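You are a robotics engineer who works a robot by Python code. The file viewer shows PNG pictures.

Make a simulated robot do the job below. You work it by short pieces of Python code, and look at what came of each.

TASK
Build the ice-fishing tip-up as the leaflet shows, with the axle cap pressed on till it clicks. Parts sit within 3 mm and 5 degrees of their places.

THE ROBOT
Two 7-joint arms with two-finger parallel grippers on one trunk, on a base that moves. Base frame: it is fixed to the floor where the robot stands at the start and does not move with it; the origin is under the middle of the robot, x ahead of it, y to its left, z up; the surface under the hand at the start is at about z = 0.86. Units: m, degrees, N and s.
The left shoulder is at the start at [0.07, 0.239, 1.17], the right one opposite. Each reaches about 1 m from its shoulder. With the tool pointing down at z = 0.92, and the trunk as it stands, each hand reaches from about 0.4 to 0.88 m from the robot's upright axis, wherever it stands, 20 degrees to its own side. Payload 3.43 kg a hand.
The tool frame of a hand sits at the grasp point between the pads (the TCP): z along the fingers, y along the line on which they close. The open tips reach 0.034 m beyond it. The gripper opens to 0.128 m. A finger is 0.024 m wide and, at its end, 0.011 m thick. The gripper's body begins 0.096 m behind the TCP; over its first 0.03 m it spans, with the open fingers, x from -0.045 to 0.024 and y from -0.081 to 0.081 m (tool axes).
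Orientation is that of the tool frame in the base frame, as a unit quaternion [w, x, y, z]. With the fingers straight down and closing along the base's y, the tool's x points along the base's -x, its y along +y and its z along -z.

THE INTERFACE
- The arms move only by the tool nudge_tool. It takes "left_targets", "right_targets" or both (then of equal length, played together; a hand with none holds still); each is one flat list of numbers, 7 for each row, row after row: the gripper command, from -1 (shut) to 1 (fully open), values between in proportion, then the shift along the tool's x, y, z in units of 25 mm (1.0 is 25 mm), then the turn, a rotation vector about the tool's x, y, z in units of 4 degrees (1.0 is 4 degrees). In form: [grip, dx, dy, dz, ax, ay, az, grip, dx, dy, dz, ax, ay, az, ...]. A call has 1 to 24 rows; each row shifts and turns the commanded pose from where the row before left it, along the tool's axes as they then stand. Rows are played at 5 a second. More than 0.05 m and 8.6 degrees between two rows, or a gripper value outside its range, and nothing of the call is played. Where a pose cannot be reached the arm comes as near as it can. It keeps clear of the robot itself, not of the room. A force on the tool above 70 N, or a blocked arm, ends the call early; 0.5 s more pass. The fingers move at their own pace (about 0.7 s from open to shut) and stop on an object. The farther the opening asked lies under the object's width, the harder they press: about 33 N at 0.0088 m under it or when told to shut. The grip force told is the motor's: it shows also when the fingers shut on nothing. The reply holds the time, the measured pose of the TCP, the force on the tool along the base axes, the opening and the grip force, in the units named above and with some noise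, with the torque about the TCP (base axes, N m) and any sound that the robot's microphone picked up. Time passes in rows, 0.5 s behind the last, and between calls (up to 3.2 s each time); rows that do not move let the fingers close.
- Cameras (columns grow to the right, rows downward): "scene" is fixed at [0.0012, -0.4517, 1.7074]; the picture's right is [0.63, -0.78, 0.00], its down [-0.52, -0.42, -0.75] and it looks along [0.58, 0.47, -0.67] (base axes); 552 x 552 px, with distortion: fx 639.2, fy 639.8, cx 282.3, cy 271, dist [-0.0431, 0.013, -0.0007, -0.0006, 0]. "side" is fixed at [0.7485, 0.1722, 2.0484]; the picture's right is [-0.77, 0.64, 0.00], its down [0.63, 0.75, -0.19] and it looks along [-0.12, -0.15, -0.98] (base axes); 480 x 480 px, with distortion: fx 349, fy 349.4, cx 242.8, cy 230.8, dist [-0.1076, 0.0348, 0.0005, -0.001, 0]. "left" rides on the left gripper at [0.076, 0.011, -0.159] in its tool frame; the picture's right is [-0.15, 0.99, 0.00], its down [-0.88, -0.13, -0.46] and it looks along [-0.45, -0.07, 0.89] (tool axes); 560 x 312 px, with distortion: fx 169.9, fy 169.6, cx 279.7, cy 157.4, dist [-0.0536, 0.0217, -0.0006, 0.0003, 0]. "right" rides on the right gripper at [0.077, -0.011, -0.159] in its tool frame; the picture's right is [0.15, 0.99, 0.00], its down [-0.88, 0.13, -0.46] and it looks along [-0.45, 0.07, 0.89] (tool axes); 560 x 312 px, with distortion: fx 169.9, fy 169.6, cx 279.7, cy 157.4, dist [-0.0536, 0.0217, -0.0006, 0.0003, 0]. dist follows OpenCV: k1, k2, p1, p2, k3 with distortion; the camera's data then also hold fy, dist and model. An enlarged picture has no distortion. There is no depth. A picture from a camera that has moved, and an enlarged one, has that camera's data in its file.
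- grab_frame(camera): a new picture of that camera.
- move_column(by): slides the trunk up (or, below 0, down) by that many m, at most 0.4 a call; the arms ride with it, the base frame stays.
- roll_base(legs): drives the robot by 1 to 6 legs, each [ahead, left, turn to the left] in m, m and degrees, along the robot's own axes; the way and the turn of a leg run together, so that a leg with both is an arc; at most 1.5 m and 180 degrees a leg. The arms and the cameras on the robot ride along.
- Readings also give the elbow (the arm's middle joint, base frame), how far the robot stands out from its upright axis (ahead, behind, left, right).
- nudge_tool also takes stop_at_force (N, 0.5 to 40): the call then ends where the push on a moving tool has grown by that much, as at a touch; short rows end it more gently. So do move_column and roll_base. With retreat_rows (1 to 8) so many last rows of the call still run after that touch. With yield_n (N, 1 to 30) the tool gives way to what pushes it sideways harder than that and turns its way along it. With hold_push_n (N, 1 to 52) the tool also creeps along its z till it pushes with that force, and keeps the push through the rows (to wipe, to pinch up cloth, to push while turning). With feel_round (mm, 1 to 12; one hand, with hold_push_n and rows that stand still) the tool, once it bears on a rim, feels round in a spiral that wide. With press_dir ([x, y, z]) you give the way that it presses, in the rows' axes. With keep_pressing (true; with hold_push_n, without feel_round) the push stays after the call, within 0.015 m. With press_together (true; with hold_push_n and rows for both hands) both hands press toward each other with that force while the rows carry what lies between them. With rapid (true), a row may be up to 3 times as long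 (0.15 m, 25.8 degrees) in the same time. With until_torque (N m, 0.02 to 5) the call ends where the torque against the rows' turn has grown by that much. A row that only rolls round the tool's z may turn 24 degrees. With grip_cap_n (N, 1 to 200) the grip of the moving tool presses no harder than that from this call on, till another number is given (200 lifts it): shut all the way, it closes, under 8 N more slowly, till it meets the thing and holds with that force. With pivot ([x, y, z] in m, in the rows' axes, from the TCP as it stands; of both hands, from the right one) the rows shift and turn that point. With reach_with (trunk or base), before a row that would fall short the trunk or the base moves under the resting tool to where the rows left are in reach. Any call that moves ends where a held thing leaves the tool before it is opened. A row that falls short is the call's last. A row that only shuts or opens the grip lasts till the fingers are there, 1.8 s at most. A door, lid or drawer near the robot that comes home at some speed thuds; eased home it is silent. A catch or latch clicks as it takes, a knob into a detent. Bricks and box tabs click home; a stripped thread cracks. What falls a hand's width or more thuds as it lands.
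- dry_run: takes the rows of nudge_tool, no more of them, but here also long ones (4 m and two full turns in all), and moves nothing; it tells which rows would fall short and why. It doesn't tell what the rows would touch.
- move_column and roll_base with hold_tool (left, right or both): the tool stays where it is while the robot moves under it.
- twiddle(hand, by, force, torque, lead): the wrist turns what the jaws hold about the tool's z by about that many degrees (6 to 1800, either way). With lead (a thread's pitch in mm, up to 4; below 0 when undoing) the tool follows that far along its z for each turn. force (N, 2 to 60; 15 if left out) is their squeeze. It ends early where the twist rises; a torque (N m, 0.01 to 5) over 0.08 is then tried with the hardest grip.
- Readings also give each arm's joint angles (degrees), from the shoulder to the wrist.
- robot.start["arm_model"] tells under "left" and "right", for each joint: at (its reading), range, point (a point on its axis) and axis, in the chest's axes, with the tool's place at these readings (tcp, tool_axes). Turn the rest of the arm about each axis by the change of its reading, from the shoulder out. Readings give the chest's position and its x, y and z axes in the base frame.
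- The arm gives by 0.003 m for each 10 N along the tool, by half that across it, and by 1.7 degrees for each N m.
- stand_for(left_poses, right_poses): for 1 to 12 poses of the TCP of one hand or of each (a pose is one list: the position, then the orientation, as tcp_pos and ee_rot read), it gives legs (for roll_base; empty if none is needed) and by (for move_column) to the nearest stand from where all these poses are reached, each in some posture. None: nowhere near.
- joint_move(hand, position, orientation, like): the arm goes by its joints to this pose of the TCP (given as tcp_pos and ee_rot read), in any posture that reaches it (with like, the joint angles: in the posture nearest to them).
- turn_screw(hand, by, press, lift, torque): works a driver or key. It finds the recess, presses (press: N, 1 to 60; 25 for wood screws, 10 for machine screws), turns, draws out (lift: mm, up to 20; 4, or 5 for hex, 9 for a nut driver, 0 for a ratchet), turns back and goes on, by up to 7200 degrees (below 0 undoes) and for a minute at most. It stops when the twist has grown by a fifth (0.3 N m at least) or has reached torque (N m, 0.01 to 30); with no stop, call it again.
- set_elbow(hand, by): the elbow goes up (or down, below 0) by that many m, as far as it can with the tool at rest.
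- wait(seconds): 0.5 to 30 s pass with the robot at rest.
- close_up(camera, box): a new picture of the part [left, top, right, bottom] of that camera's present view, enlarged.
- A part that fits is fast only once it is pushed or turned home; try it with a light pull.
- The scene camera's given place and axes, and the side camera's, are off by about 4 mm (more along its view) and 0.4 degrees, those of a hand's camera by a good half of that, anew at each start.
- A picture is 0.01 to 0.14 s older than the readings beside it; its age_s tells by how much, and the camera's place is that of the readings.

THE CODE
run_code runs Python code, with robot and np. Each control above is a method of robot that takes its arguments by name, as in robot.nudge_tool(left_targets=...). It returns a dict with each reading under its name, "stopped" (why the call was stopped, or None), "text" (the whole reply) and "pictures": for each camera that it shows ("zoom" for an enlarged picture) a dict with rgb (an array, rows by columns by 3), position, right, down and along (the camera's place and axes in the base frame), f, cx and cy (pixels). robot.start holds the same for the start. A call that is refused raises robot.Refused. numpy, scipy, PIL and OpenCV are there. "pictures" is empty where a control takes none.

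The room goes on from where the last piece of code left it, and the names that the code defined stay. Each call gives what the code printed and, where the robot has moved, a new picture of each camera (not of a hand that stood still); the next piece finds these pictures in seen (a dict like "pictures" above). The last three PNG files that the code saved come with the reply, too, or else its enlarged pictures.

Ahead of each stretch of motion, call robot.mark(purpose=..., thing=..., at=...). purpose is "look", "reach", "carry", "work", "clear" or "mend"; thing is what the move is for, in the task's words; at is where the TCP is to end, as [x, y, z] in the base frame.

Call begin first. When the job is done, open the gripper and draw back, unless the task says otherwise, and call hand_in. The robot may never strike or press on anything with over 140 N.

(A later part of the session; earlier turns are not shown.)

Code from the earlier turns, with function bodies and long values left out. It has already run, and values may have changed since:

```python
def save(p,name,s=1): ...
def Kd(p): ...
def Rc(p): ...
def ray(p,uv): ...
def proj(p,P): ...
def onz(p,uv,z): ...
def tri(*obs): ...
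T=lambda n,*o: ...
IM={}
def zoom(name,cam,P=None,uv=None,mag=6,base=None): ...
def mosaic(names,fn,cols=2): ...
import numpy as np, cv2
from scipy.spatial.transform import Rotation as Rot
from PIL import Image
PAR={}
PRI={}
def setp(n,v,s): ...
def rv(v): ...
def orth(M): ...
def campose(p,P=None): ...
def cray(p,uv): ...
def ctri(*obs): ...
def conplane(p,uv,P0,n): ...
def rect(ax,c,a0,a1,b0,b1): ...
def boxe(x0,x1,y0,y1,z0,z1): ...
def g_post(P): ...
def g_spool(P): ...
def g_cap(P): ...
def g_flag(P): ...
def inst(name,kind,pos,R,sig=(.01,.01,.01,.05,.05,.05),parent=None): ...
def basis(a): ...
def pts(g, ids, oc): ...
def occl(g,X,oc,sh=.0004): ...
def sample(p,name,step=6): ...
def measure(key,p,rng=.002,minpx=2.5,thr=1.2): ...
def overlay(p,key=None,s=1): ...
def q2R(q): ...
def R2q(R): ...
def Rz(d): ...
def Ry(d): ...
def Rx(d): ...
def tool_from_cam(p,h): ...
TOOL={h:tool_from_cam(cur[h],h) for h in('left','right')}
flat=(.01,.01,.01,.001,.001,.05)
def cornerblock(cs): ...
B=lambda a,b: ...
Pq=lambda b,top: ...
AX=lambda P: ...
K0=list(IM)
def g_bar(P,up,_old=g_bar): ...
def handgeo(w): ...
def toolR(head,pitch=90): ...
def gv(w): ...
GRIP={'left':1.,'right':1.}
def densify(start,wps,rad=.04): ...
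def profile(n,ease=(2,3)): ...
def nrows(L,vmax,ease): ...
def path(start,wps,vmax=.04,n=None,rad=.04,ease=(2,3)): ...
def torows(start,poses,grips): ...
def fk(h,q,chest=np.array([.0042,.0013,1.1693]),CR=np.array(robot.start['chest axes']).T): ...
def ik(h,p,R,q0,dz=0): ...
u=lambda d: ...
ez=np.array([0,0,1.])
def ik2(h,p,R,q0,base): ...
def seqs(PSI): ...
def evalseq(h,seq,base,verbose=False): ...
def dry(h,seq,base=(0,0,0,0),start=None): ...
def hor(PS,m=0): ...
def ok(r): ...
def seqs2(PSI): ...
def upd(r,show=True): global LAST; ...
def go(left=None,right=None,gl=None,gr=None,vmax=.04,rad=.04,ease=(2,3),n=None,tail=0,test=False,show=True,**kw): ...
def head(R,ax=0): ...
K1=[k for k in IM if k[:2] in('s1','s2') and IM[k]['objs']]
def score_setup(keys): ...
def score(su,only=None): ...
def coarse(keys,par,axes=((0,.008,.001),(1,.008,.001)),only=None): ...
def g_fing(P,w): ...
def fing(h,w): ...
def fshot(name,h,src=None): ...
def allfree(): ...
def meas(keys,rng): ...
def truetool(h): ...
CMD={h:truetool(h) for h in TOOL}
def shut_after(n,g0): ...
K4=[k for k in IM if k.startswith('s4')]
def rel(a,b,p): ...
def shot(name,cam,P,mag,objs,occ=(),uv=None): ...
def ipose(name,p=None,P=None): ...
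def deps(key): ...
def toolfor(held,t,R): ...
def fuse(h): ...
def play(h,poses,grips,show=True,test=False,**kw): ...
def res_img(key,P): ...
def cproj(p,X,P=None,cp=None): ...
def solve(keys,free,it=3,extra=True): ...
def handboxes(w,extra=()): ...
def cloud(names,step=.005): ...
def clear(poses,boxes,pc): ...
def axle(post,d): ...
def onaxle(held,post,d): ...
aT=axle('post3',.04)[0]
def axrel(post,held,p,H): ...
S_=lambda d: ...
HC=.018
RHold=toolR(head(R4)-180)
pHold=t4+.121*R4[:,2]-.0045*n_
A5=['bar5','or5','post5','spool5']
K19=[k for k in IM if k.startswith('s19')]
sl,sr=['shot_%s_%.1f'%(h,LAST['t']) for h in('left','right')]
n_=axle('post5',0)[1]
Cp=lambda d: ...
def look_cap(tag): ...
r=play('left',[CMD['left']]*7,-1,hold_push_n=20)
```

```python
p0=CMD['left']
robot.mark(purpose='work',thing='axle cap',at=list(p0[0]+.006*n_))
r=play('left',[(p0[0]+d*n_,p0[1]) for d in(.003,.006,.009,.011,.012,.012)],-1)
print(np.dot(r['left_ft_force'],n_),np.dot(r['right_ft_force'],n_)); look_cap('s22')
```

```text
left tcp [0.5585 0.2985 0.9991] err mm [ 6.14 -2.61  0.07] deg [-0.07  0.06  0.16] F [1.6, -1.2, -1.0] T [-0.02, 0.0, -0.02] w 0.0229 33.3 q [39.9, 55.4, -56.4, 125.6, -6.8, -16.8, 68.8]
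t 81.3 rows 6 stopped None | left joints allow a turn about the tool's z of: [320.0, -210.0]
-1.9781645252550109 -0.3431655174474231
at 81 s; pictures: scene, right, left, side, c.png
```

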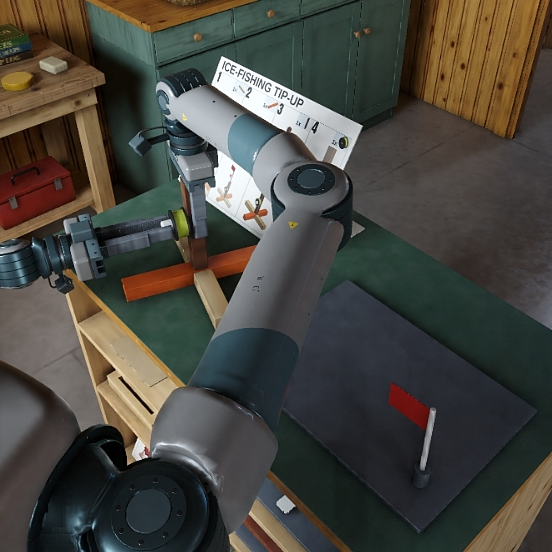

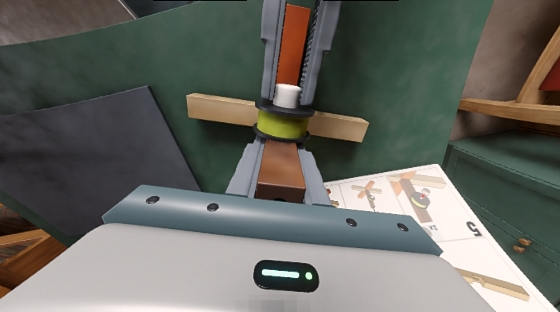

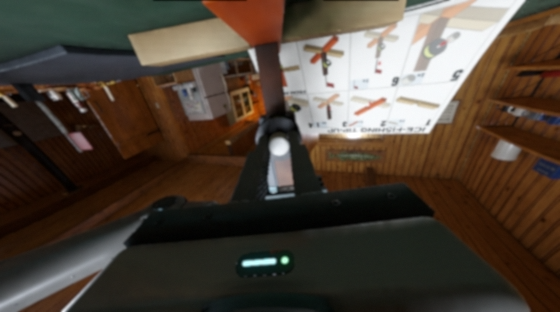

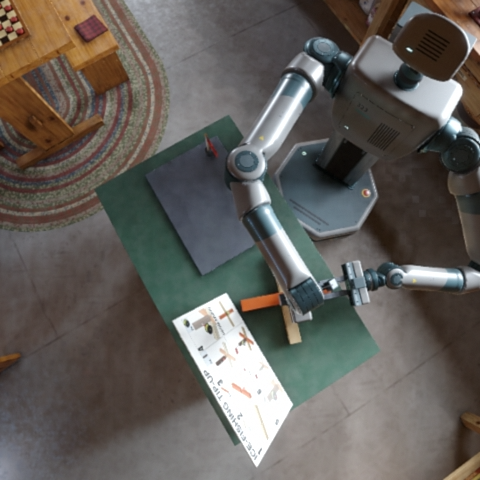

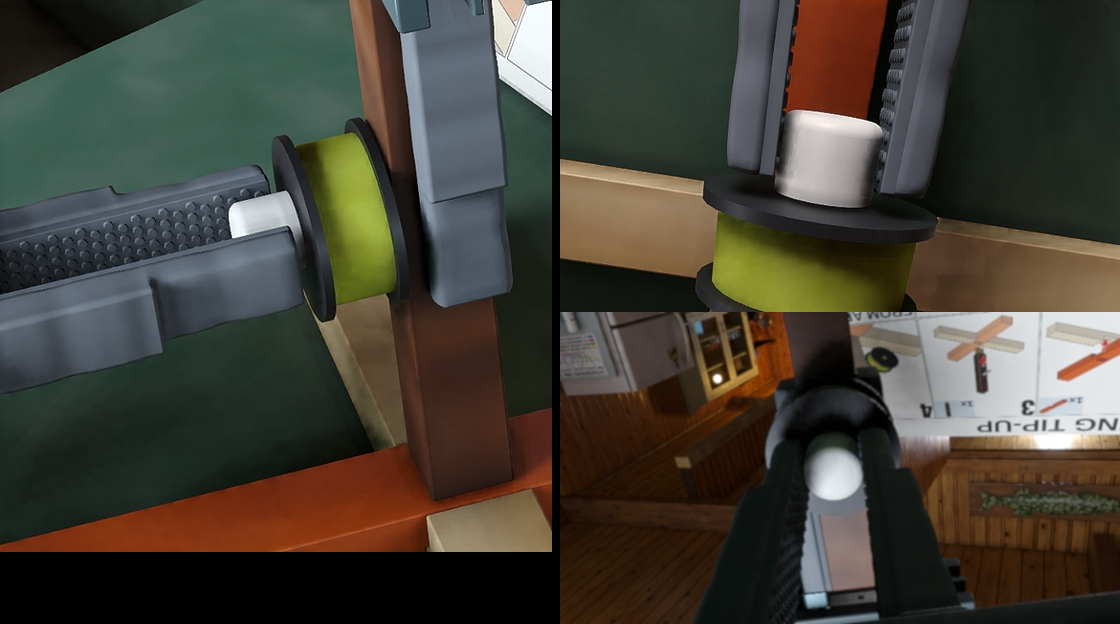

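```python
def fitcap(tag,ref='5'):
    b,o,p,s,c=[x+tag for x in('bar','or','post','spool','cap')]
    inst(b,'bar',*ipose('bar'+ref),flat); inst(o,'or',PAR['o_or5'][:3],Rz(90),(.0006,.0006,.0003,.002,.002,.02),parent=b); inst(p,'post',PAR['o_post5'][:3],Rz(.9),(.0006,.0006,.0003,.02,.02,.02),parent=o)
    PAR['o_'+p][3:]=PAR['o_post5'][3:]
    inst(s,'spool',PAR['o_spool5'][:3],Ry(90),(.001,.0003,.0003,.02,.02,.02),parent=p); inst(c,'cap',[.0138+.028+.018,0,.110],Ry(90),(.003,.0003,.0003,.005,.005,.005),parent=p)
    ks=[k for k in IM if k.startswith(tag+'_')]
    for k in ks: IM[k]['objs']=[b,o,p,s,c]
    sh=list({IM[k].get('shot') for k in ks}-{None})
    coarse([k for k in ks if IM[k]['cam']=='scene'],'o_'+b,((0,.006,.001),(1,.004,.001)))
    for x in sh: coarse([k for k in ks if IM[k].get('shot')==x],x,((0,.002,.0005),(1,.002,.0005)))
    for rng in(.002,.0015,.001,.0008):
        meas(ks,rng); solve(ks,['o_'+x for x in(b,p,s,c)]+sh,it=2)
    w=PAR['d_post'][9]/2
    print(tag,'bar',(PAR['o_'+b]*1000).round(1),'post',(PAR['o_'+p]*1000).round(1),'spool outer',round((PAR['o_'+s][0]-w)*1000,2),'cap open face',round((PAR['o_'+c][0]-w-HC)*1000,2))
    return ks
p1=CMD['left']
r=play('left',[(p1[0]+d*n_,p1[1]) for d in(.0015,.003,.003)],-1)
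print(np.dot(r['left_ft_force'],n_),np.dot(r['right_ft_force'],n_)); look_cap('s23')
for tag in('s20','s21','s22','s23'): ks=fitcap(tag)
mosaic([overlay(IM['s23_sc']),np.vstack([overlay(IM['s23_r']),overlay(IM['s23_l'])])],'c.png',2)
```

```text
left tcp [0.5554 0.3011 0.9978] err mm [ 5.72 -1.43 -1.29] deg [-0.01  0.14  0.12] F [0.2, 0.4, -0.2] T [0.0, -0.02, 0.0] w 0.0229 33.2 q [39.4, 55.9, -56.1, 126.0, -6.9, -16.7, 68.9]
t 82.3 rows 3 stopped None | left joints allow a turn about the tool's z of: [320.0, -210.0] | heard: pop
0.017545924447973715 0.28966837247294164
s20 bar [629.1 258.9 890.3   0.2   0.1  -3.4] post [ 0.3 -0.8  0.1 -9.8  3.3 17.2] spool outer 27.6 cap open face 29.71
s21 bar [633.4 256.7 889.8   0.5   0.7  14.6] post [ 0.  -0.2  0.2 -7.2  3.9 -4.9] spool outer 27.53 cap open face 28.58
s22 bar [630.4 258.7 889.6   0.4   0.5  17.4] post [ 0.7 -0.5  0.2 -5.1  9.  -3.3] spool outer 27.59 cap open face 28.7
s23 bar [628.8 259.8 889.4   0.5   0.5  20. ] post [ 0.2 -0.6  0.1 -4.4  2.1  0.2] spool outer 27.71 cap open face 27.99
at 82 s; pictures: scene, left, side, c.png
```

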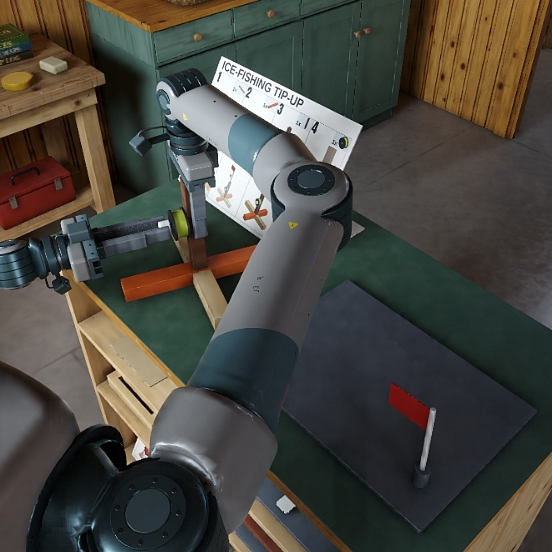

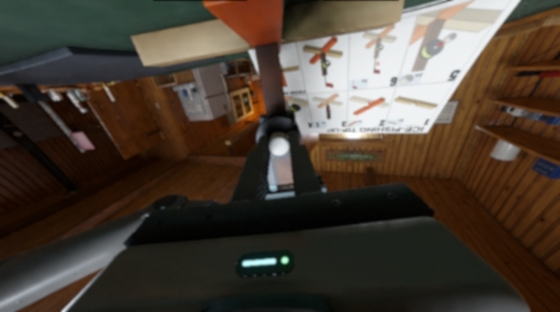

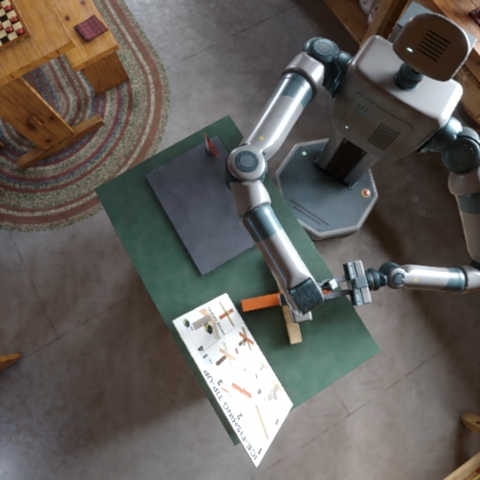

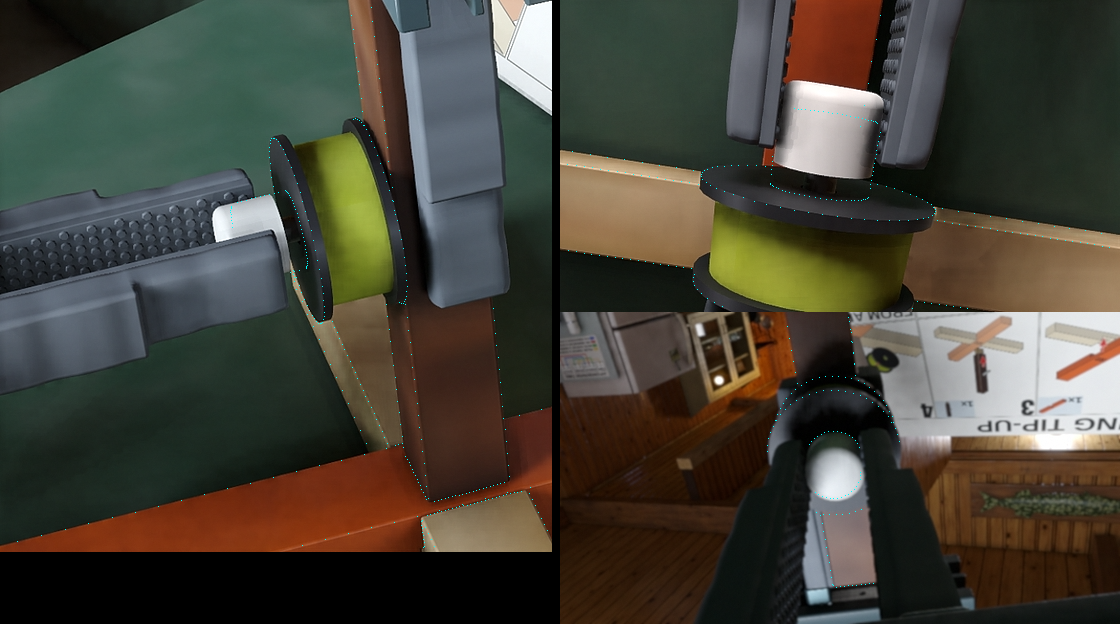

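```python
CMD['left']=TOOL['left']
robot.mark(purpose='mend',thing='axle cap',at=list(TOOL['left'][0]-.008*n_))
r=play('left',[CMD['left']]*10,-1,hold_push_n=24)
print(np.dot(r['left_ft_force'],n_),np.dot(r['right_ft_force'],n_),r['left_ft_force'],r['right_ft_force']); look_cap('s24')
ks=fitcap('s24')
mosaic([overlay(IM['s24_sc']),np.vstack([overlay(IM['s24_r']),overlay(IM['s24_l'])])],'c.png',2)
```

```text
left tcp [0.5673 0.294  0.9986] err mm [11.94 -7.16  0.89] deg [-0.02 -0.11 -0.21] F [-19.6, 9.8, 0.8] T [-0.03, -0.07, -0.1] w 0.0229 32.9 q [41.2, 54.3, -57.3, 124.6, -6.1, -17.0, 68.0]
t 84.7 rows 10 stopped None | left joints allow a turn about the tool's z of: [320.0, -210.0] | heard: snap
21.895776368091074 -19.027546362555228 [-19.6, 9.8, 0.8] [17.7, -7.3, -0.6]
s24 bar [636.6 255.  889.6   0.1   0.1  14.3] post [ 0.3 -0.6  0.1 -4.6  6.  -5.6] spool outer 27.72 cap open face 28.62
at 85 s; pictures: scene, right, left, side, c.png
```

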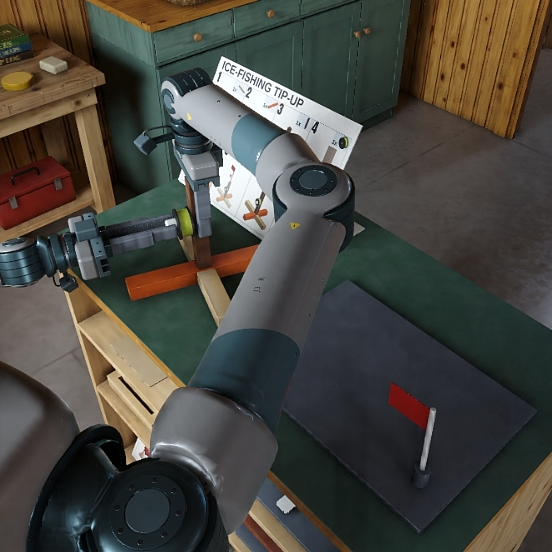

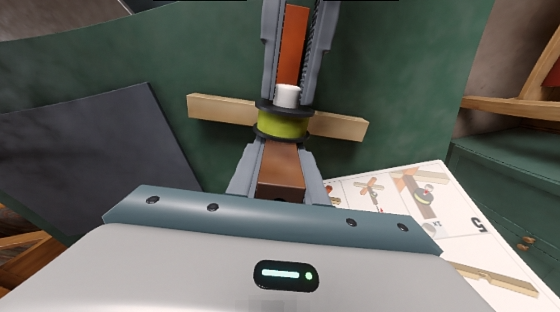

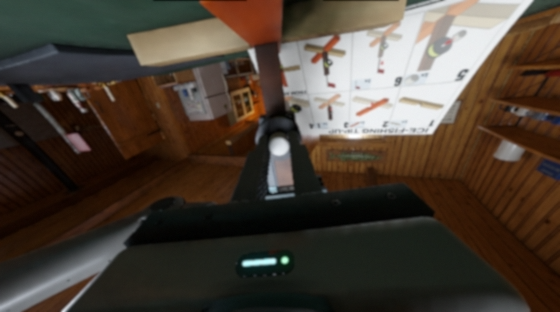

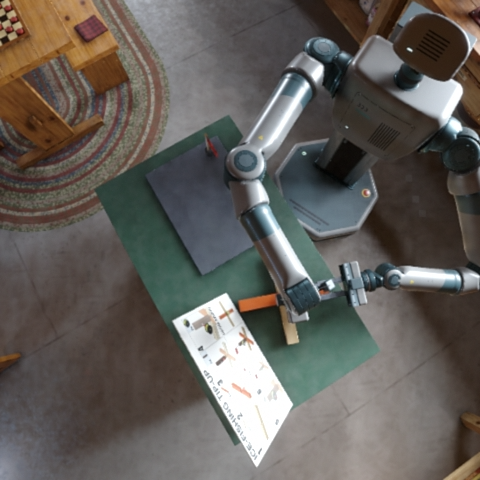

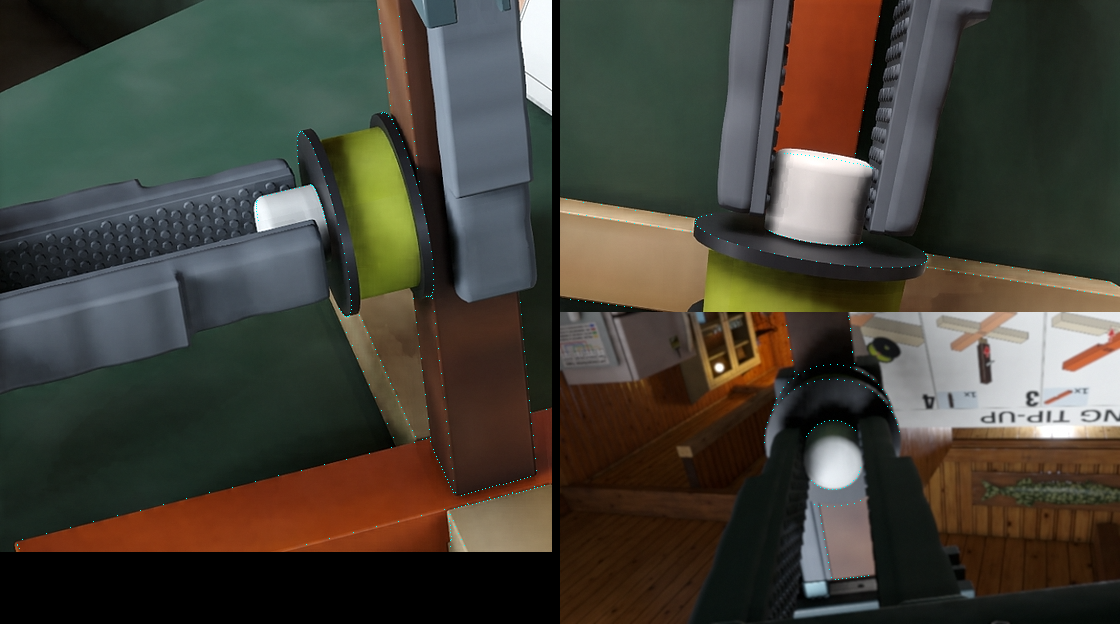

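```python
p0=CMD['left']
robot.mark(purpose='clear',thing='axle cap',at=list(p0[0]+.008*n_))
r=play('left',[(p0[0]+d*n_,p0[1]) for d in(.004,.008,.011,.012,.012,.012)],[-1]*5+[gv(.05)])
look_cap('s25'); ks=fitcap('s25')
mosaic([overlay(IM['s25_sc']),np.vstack([overlay(IM['s25_r']),overlay(IM['s25_l'])])],'c.png',2)
tf,Rf=ipose('flag0'); hf=head(Rf); print(tf,hf,Rf[:,2])
t5,R5=ipose('posts25'); hfin=head(R5)-90; print(t5,hfin)
def flagposes(hd,pit,dn=.075):
    Rg=toolR(hd+180,180-pit); g=tf-dn*Rf[:,2]-.020*Rg[:,2]
    Rn=Rz(hfin-hf)@Rg; e=t5+(.2+.008+.16-dn)*ez-.020*Rn[:,2]
    return g,Rg,e,Rn
for hd,pit in[(81,40),(81,50),(60,40),(45,40),(45,50)]:
    g,Rg,e,Rn=flagposes(hd,pit)
    seq=[('up',pHold+.14*ez,RHold),('pre',g-.07*Rg[:,2],Rg),('g',g,Rg),('lift',g+.07*ez,Rg),('over',e+.02*ez,Rn),('in',e-.04*ez,Rn)]
    d=robot.dry_run(right_targets=torows(CMD['right'],[(p,R) for n,p,R in seq],0.)); print(hd,pit,d['text'])
    q=np.array(LAST['right_joint angles']); st=CMD['right']
    for n,p,R in seq:
        for a_,b_ in path(st,[(p,R)],n=3): q,e_,mg=ik2('right',a_,b_,q,(0,0,16,0))
        st=(p,R)
        if n in('pre','g','over'): print('    ',n,q.round(0),round(e_,1),round(mg),Rz(16)@fk('right',q)[2][3])
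```

```text
left tcp [0.5609 0.296  0.9994] err mm [ 4.05 -3.74  0.78] deg [0.2  0.23 0.22] F [-0.4, 0.0, 0.5] T [0.02, 0.0, 0.01] w 0.0498 0.0 q [40.9, 54.9, -57.2, 125.3, -5.8, -17.4, 67.9]
t 86.1 rows 6 stopped None | left joints allow a turn about the tool's z of: [320.0, -210.0]
s25 bar [631.2 257.1 890.3   0.1   0.1  17.4] post [ 0.8 -0.7  0.2 -2.8 13.  -2.4] spool outer 27.62 cap open face 28.68
[ 0.5065 -0.2967  1.0319] 81.14319097655395 [0.0135 0.059  0.9982]
[0.6309 0.2581 0.8906] 61.74345810576659
81 40 every row is in reach
     pre [ 120.  111. -109.  115.  -53.   77.  -61.] 0.0 29 [ 0.1466 -0.6335  1.0976]
     g [ 118.  108. -118.  120.  -56.   64.  -60.] 0.0 24 [ 0.1668 -0.6338  1.1067]
     over [ 121.   24. -101.  101.  -93.   45.   42.] 0.0 43 [ 0.5094 -0.2514  1.3718]
81 50 every row is in reach
     pre [ 124.  107. -108.  119.  -61.   82.  -50.] 0.0 25 [ 0.1747 -0.6331  1.107 ]
     g [ 121.  105. -117.  123.  -65.   69.  -49.] 0.0 21 [ 0.1892 -0.6326  1.1156]
     over [ 124.   19. -104.   93.  -77.   52.   31.] 0.0 42 [ 0.497  -0.2202  1.397 ]
60 40 every row is in reach
     pre [ 121.  122. -105.  129.  -67.   68.  -36.] 0.0 15 [ 0.0775 -0.6216  1.0589]
     g [ 121.  117. -117.  132.  -75.   55.  -32.] 0.0 12 [ 0.1121 -0.6279  1.0712]
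     over [ 120.   18.  -97.  104. -108.   64.   72.] 0.0 40 [ 0.5093 -0.2065  1.376 ]
45 40 right hand would fall short: row 5, 6 (row 5: joint 4 at its end (1 is at the shoulder); short by 0.561 m and 18.0 degrees; another posture of the arm reaches the last pose; with reach_with the robot looks for a place from which the rows are in reach)
     pre [ 113.  126. -100.  140.  -79.   58.  -16.] 0.0 4 [ 0.0353 -0.6176  1.074 ]
     g [ 110.  118. -112.  140.  -93.   45.   -7.] 0.0 4 [ 0.0894 -0.6319  1.0998]
     over [ 130.   10. -108.  102. -105.   66.   90.] 0.0 33 [ 0.465  -0.1576  1.4366]
45 50 right hand would fall short: row 5 (row 5: joint 4 at its end (1 is at the shoulder); short by 0.522 m and 17.0 degrees; another posture of the arm reaches the last pose; with reach_with the robot looks for a place from which the rows are in reach)
     pre [ 126.  118. -103.  141.  -83.   75.   -3.] 0.0 3 [ 0.1084 -0.6249  1.06  ]
     g [ 125.  114. -117.  141.  -95.   64.    1.] 0.0 3 [ 0.1374 -0.6291  1.0743]
     over [ 127.    9. -104.   93.  -93.   70.   77.] 0.0 32 [ 0.4745 -0.1503  1.4227]
at 86 s; pictures: scene, right, left, side, c.png
```

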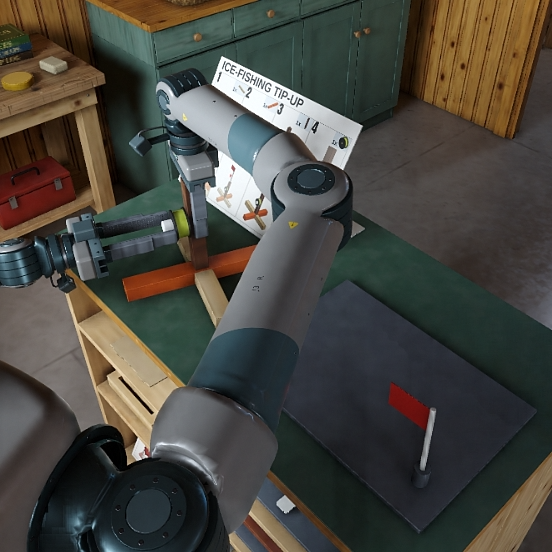

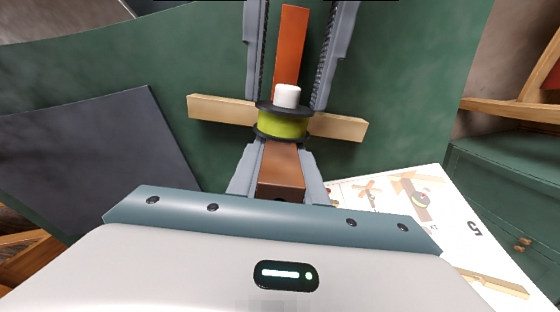

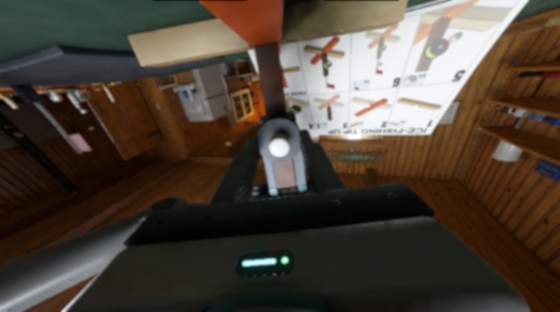

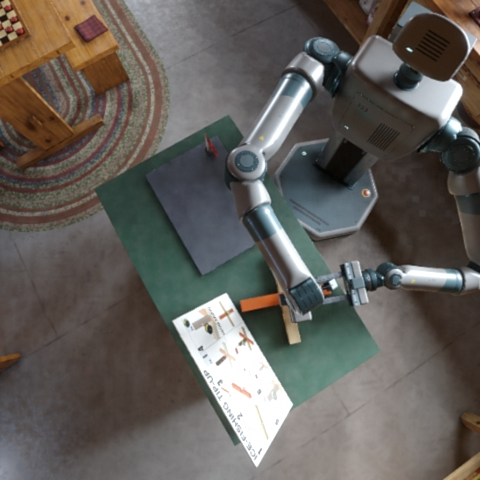

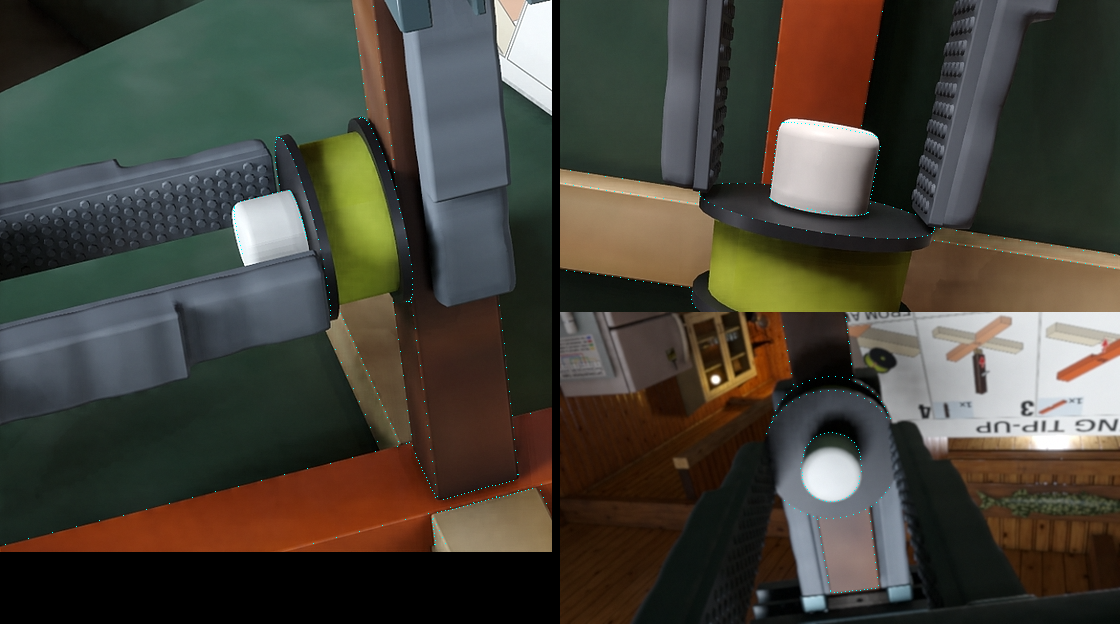

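```python
A6=[x+'s25' for x in('bar','or','post','spool','cap')]
gF,RF,eF,RFn=flagposes(hf,42)
RF=Rot.align_vectors([Rf[:,2]],[ez])[0].as_matrix()@RF; gF=tf-.078*Rf[:,2]-.020*RF[:,2]
CMD['right']=(CMD['right'][0],CMD['right'][1]); CMD['left']=TOOL['left']
r0=CMD['right']; l0=CMD['left']
psR=path(r0,[(r0[0]+.165*ez,r0[1]),(np.array([.545,-.37,1.13]),toolR(-99,130)),(gF-.065*RF[:,2],RF)],n=24,rad=.04)
psL=path(l0,[(l0[0]+.085*n_+.01*ez,l0[1])],n=8); psL+=[psL[-1]]*16
print(clear(psR,handboxes(.052),cloud(A6+['flag0']))); print(clear(psL[:8],handboxes(.05),cloud(A6)))
print(max(np.linalg.norm(b[0]-a[0]) for a,b in zip(psR,psR[1:])))
a=dict(left_targets=torows(l0,psL,gv(.05)),right_targets=torows(r0,psR,[gv(.052)]*12+[gv(.045)]*12))
d=robot.dry_run(**a); print(d['text'])
if ok(d):
    robot.mark(purpose='clear',thing='post',at=list(r0[0]+.14*ez))
    r=play('right',[r0],[gv(.052)])
    robot.mark(purpose='reach',thing='flag',at=list(psR[-1][0]))
    r=robot.nudge_tool(**a); upd(r); CMD['left']=psL[-1]; CMD['right']=psR[-1]; GRIP['right']=gv(.045)
```

```text
[(6, 130), (8, 158), (11, 200), (16, 241), (46, 275), (50, 275), (64, 271), (95, 266), (132, 263), (171, 259), (211, 255), (190, 252), (156, 249), (124, 246), (97, 244), (80, 241), (74, 239), (68, 237), (68, 235), (63, 214), (37, 177), (31, 148), (33, 129), (35, 120)]
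[(7, 26), (12, 27), (21, 29), (35, 31), (50, 32), (61, 34), (68, 35), (72, 35)]
0.04161234676640539
every row is in reach
right tcp [0.6322 0.2568 1.0111] err mm [-0.9  -0.26 -0.75] deg [-0.02 -0.11  0.21] F [0.6, -0.2, 0.3] T [0.0, -0.01, -0.02] w 0.0518 0.0 q [97.9, 1.0, -90.6, 64.6, -82.9, 92.8, -71.6]
t 86.7 rows 1 stopped None | right joints allow a turn about the tool's z of: [250.0, -100.0]
t: 92.7
left_tcp_pos: [0.4863, 0.3365, 1.009]
left_ee_rot: [0.684, 0.175, 0.685, -0.177]
left_ft_force: [0.5, 0.6, -0.6]
left_torque: [0.01, -0.01, 0.03]
left_width: 0.0498
left_grip_force: 0.0
left_joint angles: [26.4, 65.7, -44.2, 132.7, -8.6, -12.1, 72.2]
left_elbow: [-0.0007, 0.6473, 1.0032]
right_tcp_pos: [0.5014, -0.3616, 1.0118]
right_ee_rot: [-0.249, 0.703, 0.604, 0.282]
right_ft_force: [0.5, 0.6, -0.5]
right_torque: [0.0, 0.02, -0.03]
right_width: 0.0448
right_grip_force: 0.1
right_joint angles: [91.0, 107.0, -88.3, 116.6, -50.6, 69.2, -62.3]
right_elbow: [0.1581, -0.6411, 1.1685]
left joints allow a turn about the tool's z of: [310.0, -200.0]
right joints allow a turn about the tool's z of: [330.0, -110.0]
trunk travel left (down, up): [-0.648, 0.292]
robot x, y, heading: [0.0006, 0.0017, 16.0]
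stands out: [0.61, 0.299, 0.702, 0.734]
chest position: [0.0017, -0.0005, 1.1673]
chest axes: [[0.9618, 0.2739, -0.0018], [-0.2739, 0.9618, 0.0006], [0.0019, -0.0001, 1.0]]
at 93 s; pictures: scene, right, left, side
```

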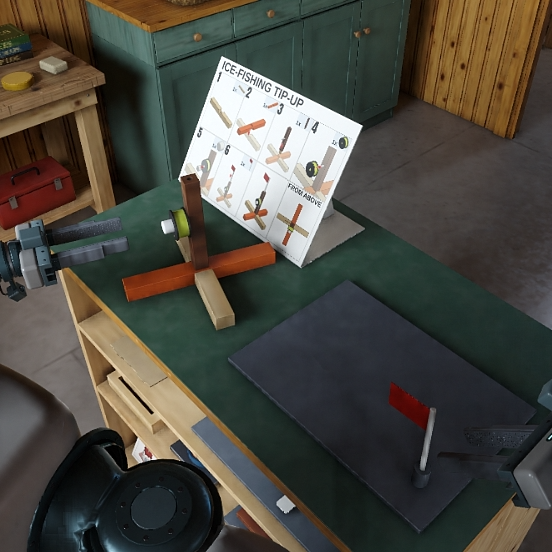

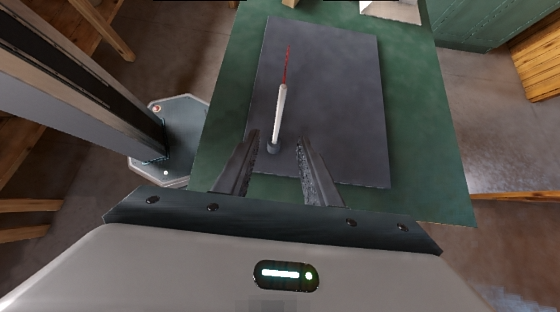

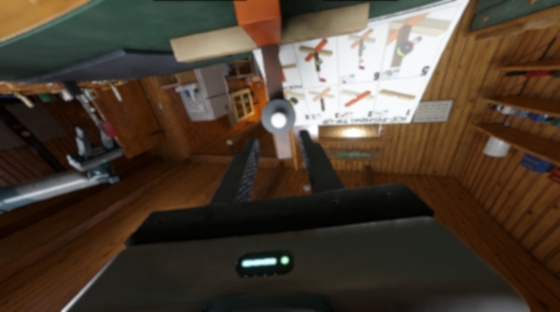

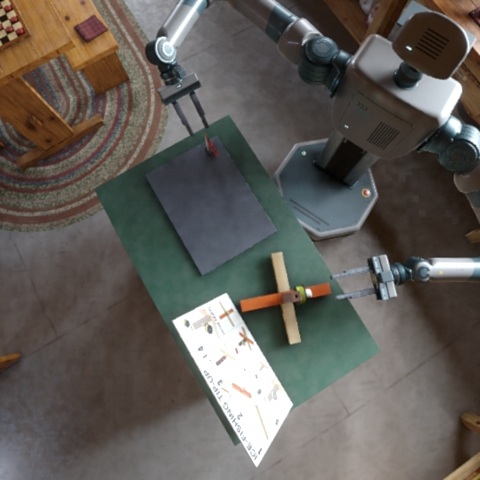

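```python
t5,R5=ipose('posts25')
shot('s26_sc','scene',t5+.11*ez,5,[]); shot('s26_sc2','scene',t5+.08*ez,3,[]); shot('s26_sd','side',t5+.1*ez,4.5,[]); shot('s26_l','left',t5+.09*ez,2.2,[])
ks=fitcap('s26','s25'); A7=[x+'s26' for x in('bar','or','post','spool','cap')]
shot('s27_r','right',tf-.03*ez,2.5,['flag0']); shot('s27_r2','right',tf-.11*ez,6,['flag0']); shot('s27_sc','scene',tf-.075*ez+[0,.02,0],4,['flag0']); shot('s27_sd','side',tf-.05*ez,6,['flag0']); shot('s27_sc2','scene',TOOL['right'][0],5,[])
K27=[k for k in IM if k.startswith('s27') and IM[k]['objs']]+[fshot('f27','right','s27_sc2'),fshot('f27d','right','s27_sd')]; sr='shot_right_%.1f'%LAST['t']
print(coarse(K27,sr,((0,.003,.001),(1,.003,.001),(2,.002,.001))))
KFl=[k for k in K0+K1+K4 if 'flag0' in IM[k]['objs']]
for rng in(.002,.0015,.001):
    meas(K27,rng); c,sd=solve(K27+KFl,['o_flag0','d_flag',sr],it=2)
for k in ['o_flag0','d_flag',sr]: print(k,(PAR[k]*1000).round(2))
mosaic([overlay(IM[k]) for k in ['s26_sc','s26_sd','s27_sc','f27']],'b.png',2); mosaic([overlay(IM[k]) for k in ['s27_r','s27_r2','s26_l']],'c.png',2)
```

```text
s26 bar [630.7 257.3 890.7  -0.3  -0.    2. ] post [ 0.3 -0.6  0.1 -2.7 13.8 -3.8] spool outer 27.36 cap open face 28.77
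[ 0.    -0.002  0.001  0.     0.     0.   ]
o_flag0 [ 506.35 -296.71 1031.93   -6.27    7.46  -51.39]
d_flag [  4.02 135.    70.58   2.21  48.83]
shot_right_92.7 [ 0.43 -1.21 -0.28 -1.33 -0.64  0.27]
at 93 s; pictures: b.png, c.png
```

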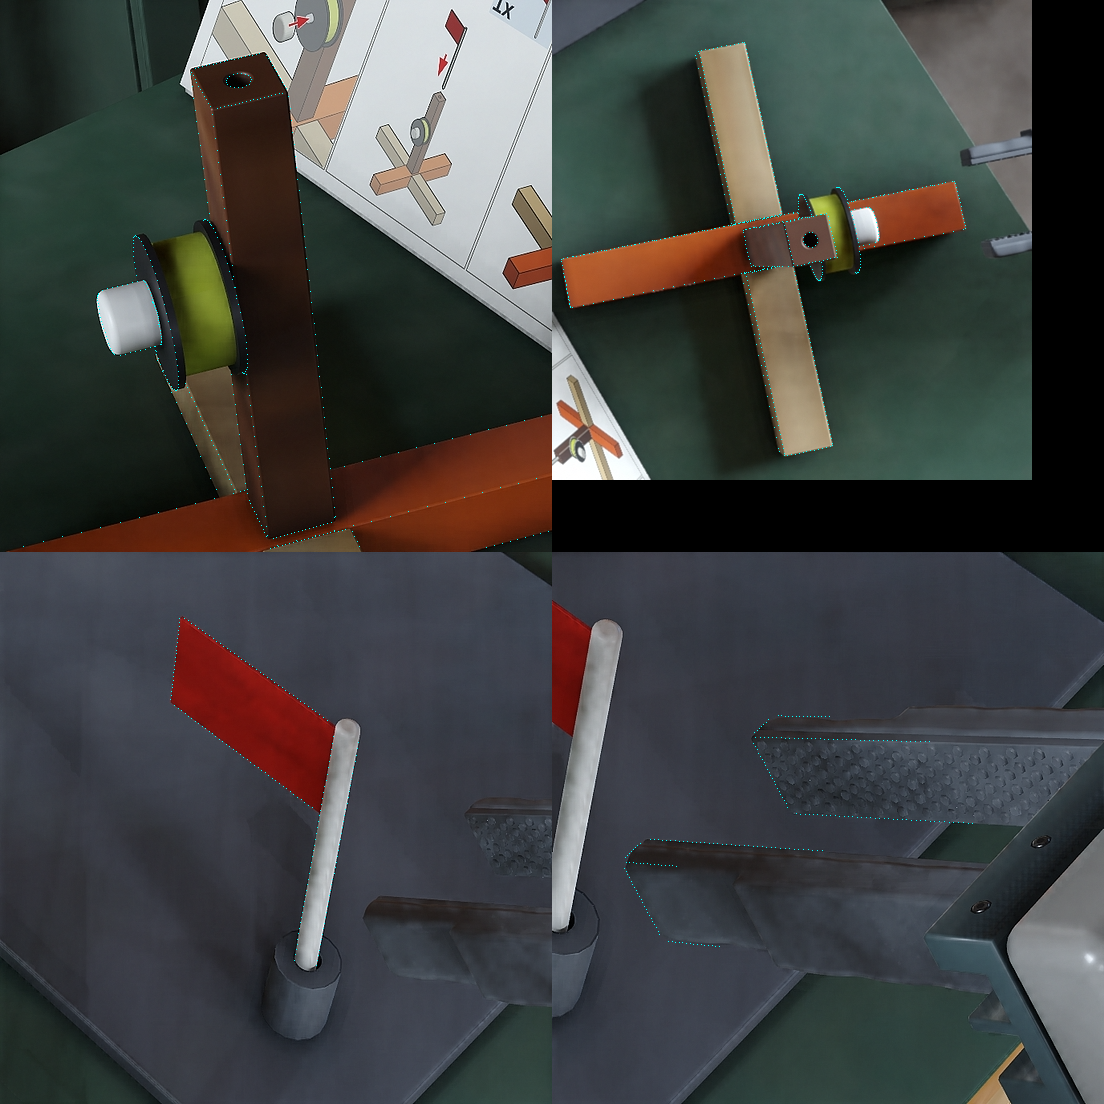

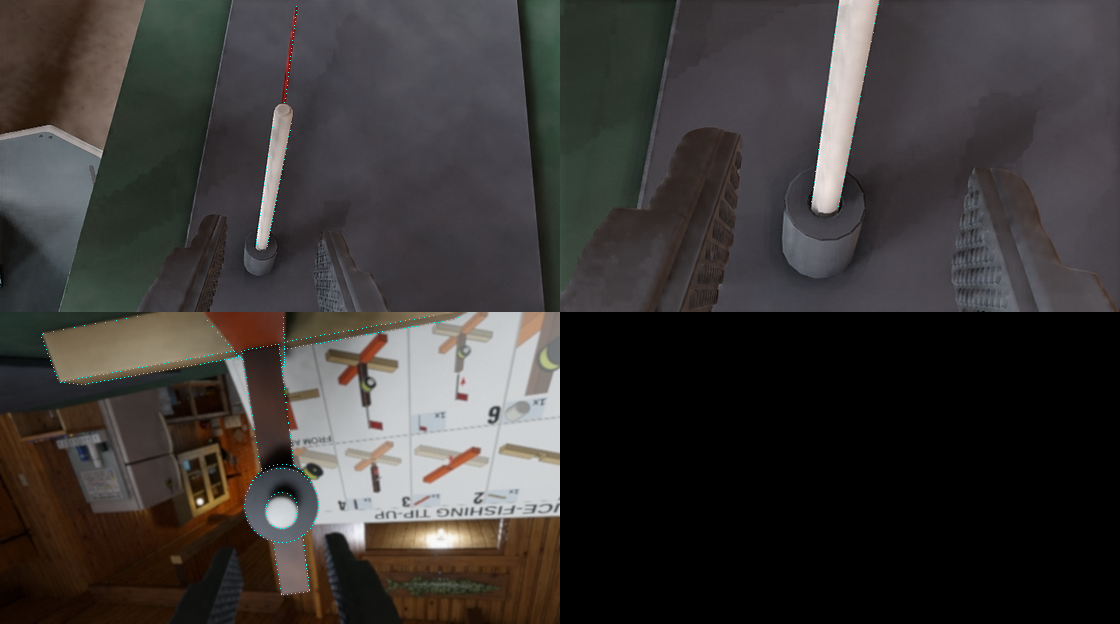

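```python
tf,Rf=ipose('flag0'); hf=head(Rf)
RF=Rot.align_vectors([Rf[:,2]],[ez])[0].as_matrix()@toolR(hf+180,138); gF=tf-.078*Rf[:,2]-.018*RF[:,2]
CMD['right']=truetool('right')
inst('flagH','flag',RF.T@(tf-gF),RF.T@Rf,(.002,.001,.002,.05,.05,.05),parent='right')
robot.mark(purpose='reach',thing='flag',at=list(gF))
r=go(right=[(gF,RF)],vmax=.02,ease=(1,3),tail=3,gr=shut_after(2,gv(.03)))
shot('s28_r','right',tf-.03*ez,1.8,['flagH']); shot('s28_sc','scene',tf-.075*ez+[0,.02,0],4,['flagH'])
mosaic([overlay(IM[k]) for k in ['s28_sc','s28_r']],'b.png',2)
```

```text
right tcp [ 0.5031 -0.3126  0.9672] err mm [-0.53  1.16  0.35] deg [ 0.48 -0.12 -0.03] F [1.2, 0.3, 0.0] T [0.0, -0.04, -0.05] w 0.0058 33.3 q [87.8, 104.0, -93.4, 122.2, -54.6, 57.0, -60.0]
t 95.0 rows 9 stopped None | right joints allow a turn about the tool's z of: [240.0, -110.0]
at 95 s; pictures: scene, right, side, b.png
```

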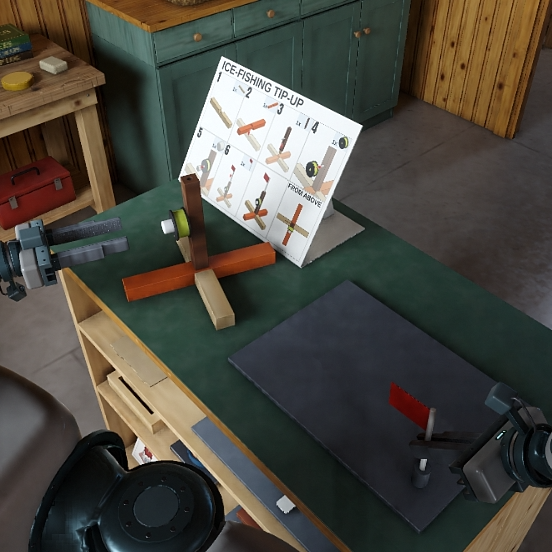

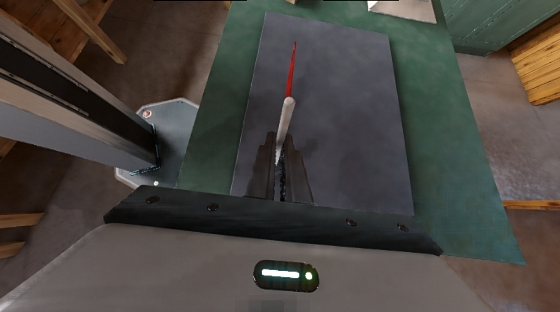

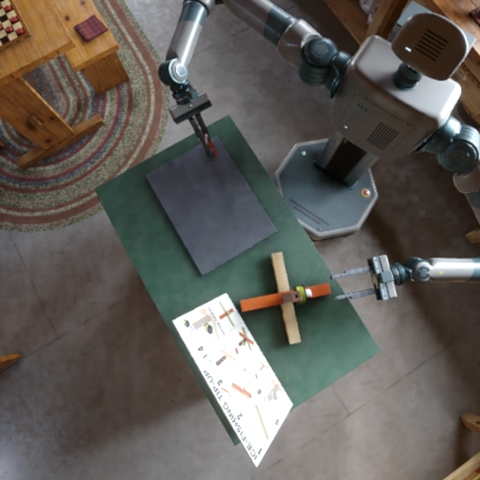

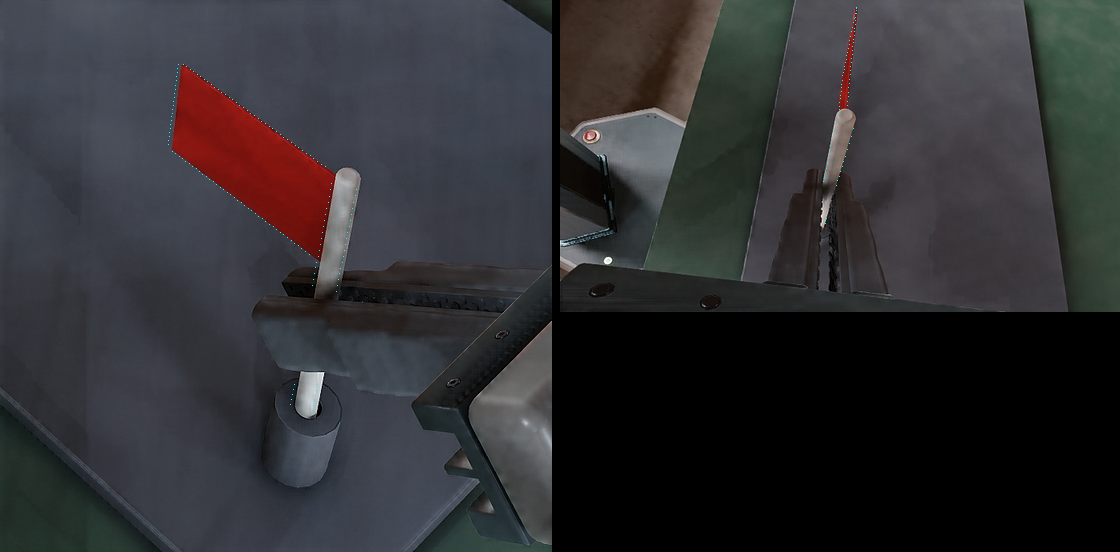

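```python
t7,R7=ipose('posts26'); top7=t7+R7[:,2]*PAR['d_post'][0]; hfin=head(ipose('bars26')[1]); print(top7,hfin,head(R7)-90,R7[:,2])
Rflag=Rot.align_vectors([R7[:,2]],[ez])[0].as_matrix()@Rz(hfin)
eF,RFn=toolfor('flagH',top7+(.162+.010)*R7[:,2],Rflag)
w=[(gF+.075*Rf[:,2],RF),(eF+np.array([-.02,-.11,.02]),RFn),(eF+.02*ez,RFn),(eF,RFn)]
ps=path(CMD['right'],w,n=24,rad=.035,ease=(3,3))
th,Rh=ipose('flagH'); tips=np.array([p+R@(th-.162*Rh[:,2]) for p,R in ps]); print(tips[[0,1,2,3,4,-8,-6,-5,-4,-3,-2,-1]]); print(clear(ps,handboxes(.008),cloud(A7)))
robot.mark(purpose='carry',thing='flag',at=list(eF))
r=play('right',ps,-1)
```

```text
[0.6281 0.2587 1.0907] 61.09371465563613 61.77327146521037 [-0.0134  0.0042  0.9999]
[[ 0.5048 -0.3057  0.8783]
 [ 0.5049 -0.3047  0.8945]
 [ 0.5053 -0.3028  0.9188]
 [ 0.5087 -0.2877  0.9467]
 [ 0.515  -0.2594  0.9616]
 [ 0.5966  0.0994  1.1014]
 [ 0.6099  0.1606  1.1193]
 [ 0.6159  0.1925  1.1207]
 [ 0.6217  0.2245  1.1207]
 [ 0.626   0.2483  1.1186]
 [ 0.6279  0.2588  1.1088]
 [ 0.6279  0.2588  1.1007]]
[(408, 80), (411, 96), (414, 121), (408, 149), (387, 163), (364, 175), (343, 187), (323, 198), (306, 210), (292, 222), (278, 233), (267, 245), (248, 257), (221, 268), (195, 280), (173, 292), (153, 303), (138, 314), (120, 321), (104, 323), (94, 323), (91, 321), (81, 311), (73, 303)]
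right tcp [0.617  0.2473 1.2006] err mm [-3.16 -0.23  3.96] deg [0.44 0.06 0.33] F [0.3, -0.1, 0.3] T [-0.01, -0.03, -0.02] w 0.0058 33.0 q [107.9, 23.4, -83.6, 102.9, -102.0, 60.8, 41.9]
t 101.1 rows 24 stopped None | right joints allow a turn about the tool's z of: [160.0, -210.0]
at 101 s; pictures: scene, right, left, side
```

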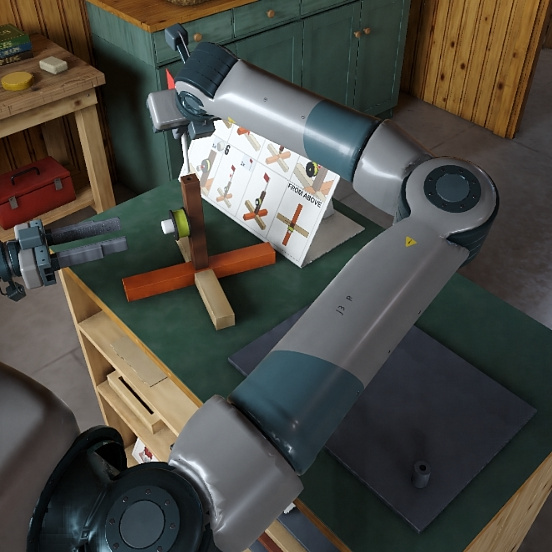

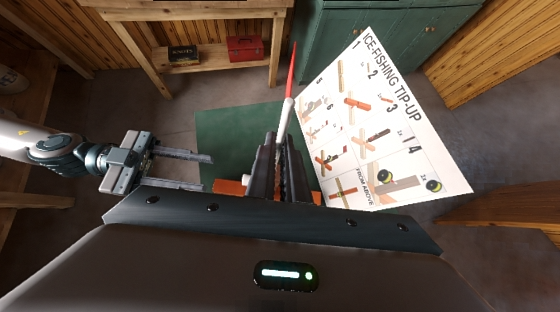

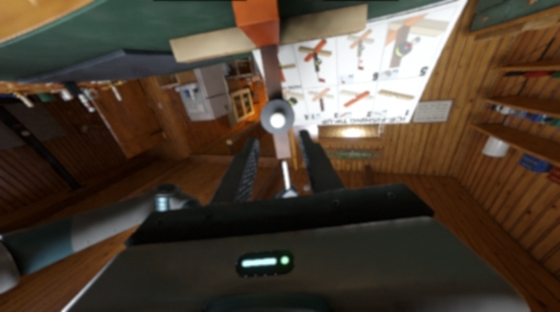

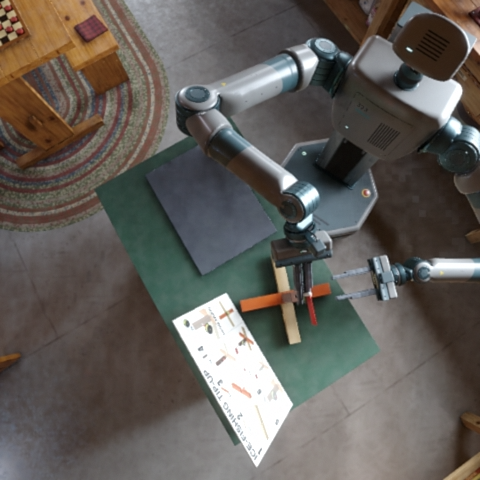

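```python
O=A7+['flagH']; tipP=top7+.03*ez
shot('s29_sc','scene',tipP,6,O); shot('s29_l','left',top7+.02*ez,6,O); shot('s29_l2','left',top7-.07*ez,2.2,O); shot('s29_sd','side',top7+.05*ez,5,O); shot('s29_r','right',top7+.1*ez,1.8,O); shot('s29_r2','right',top7,5,O)
mosaic([IM[k]['rgb'] for k in ['s29_sc','s29_sd']],'a.png',2); mosaic([overlay(IM[k]) for k in ['s29_sc','s29_sd']],'b.png',2); mosaic([overlay(IM[k]) for k in ['s29_l','s29_l2','s29_r','s29_r2']],'c.png',2)
```

```text
at 101 s; pictures: a.png, b.png, c.png
```

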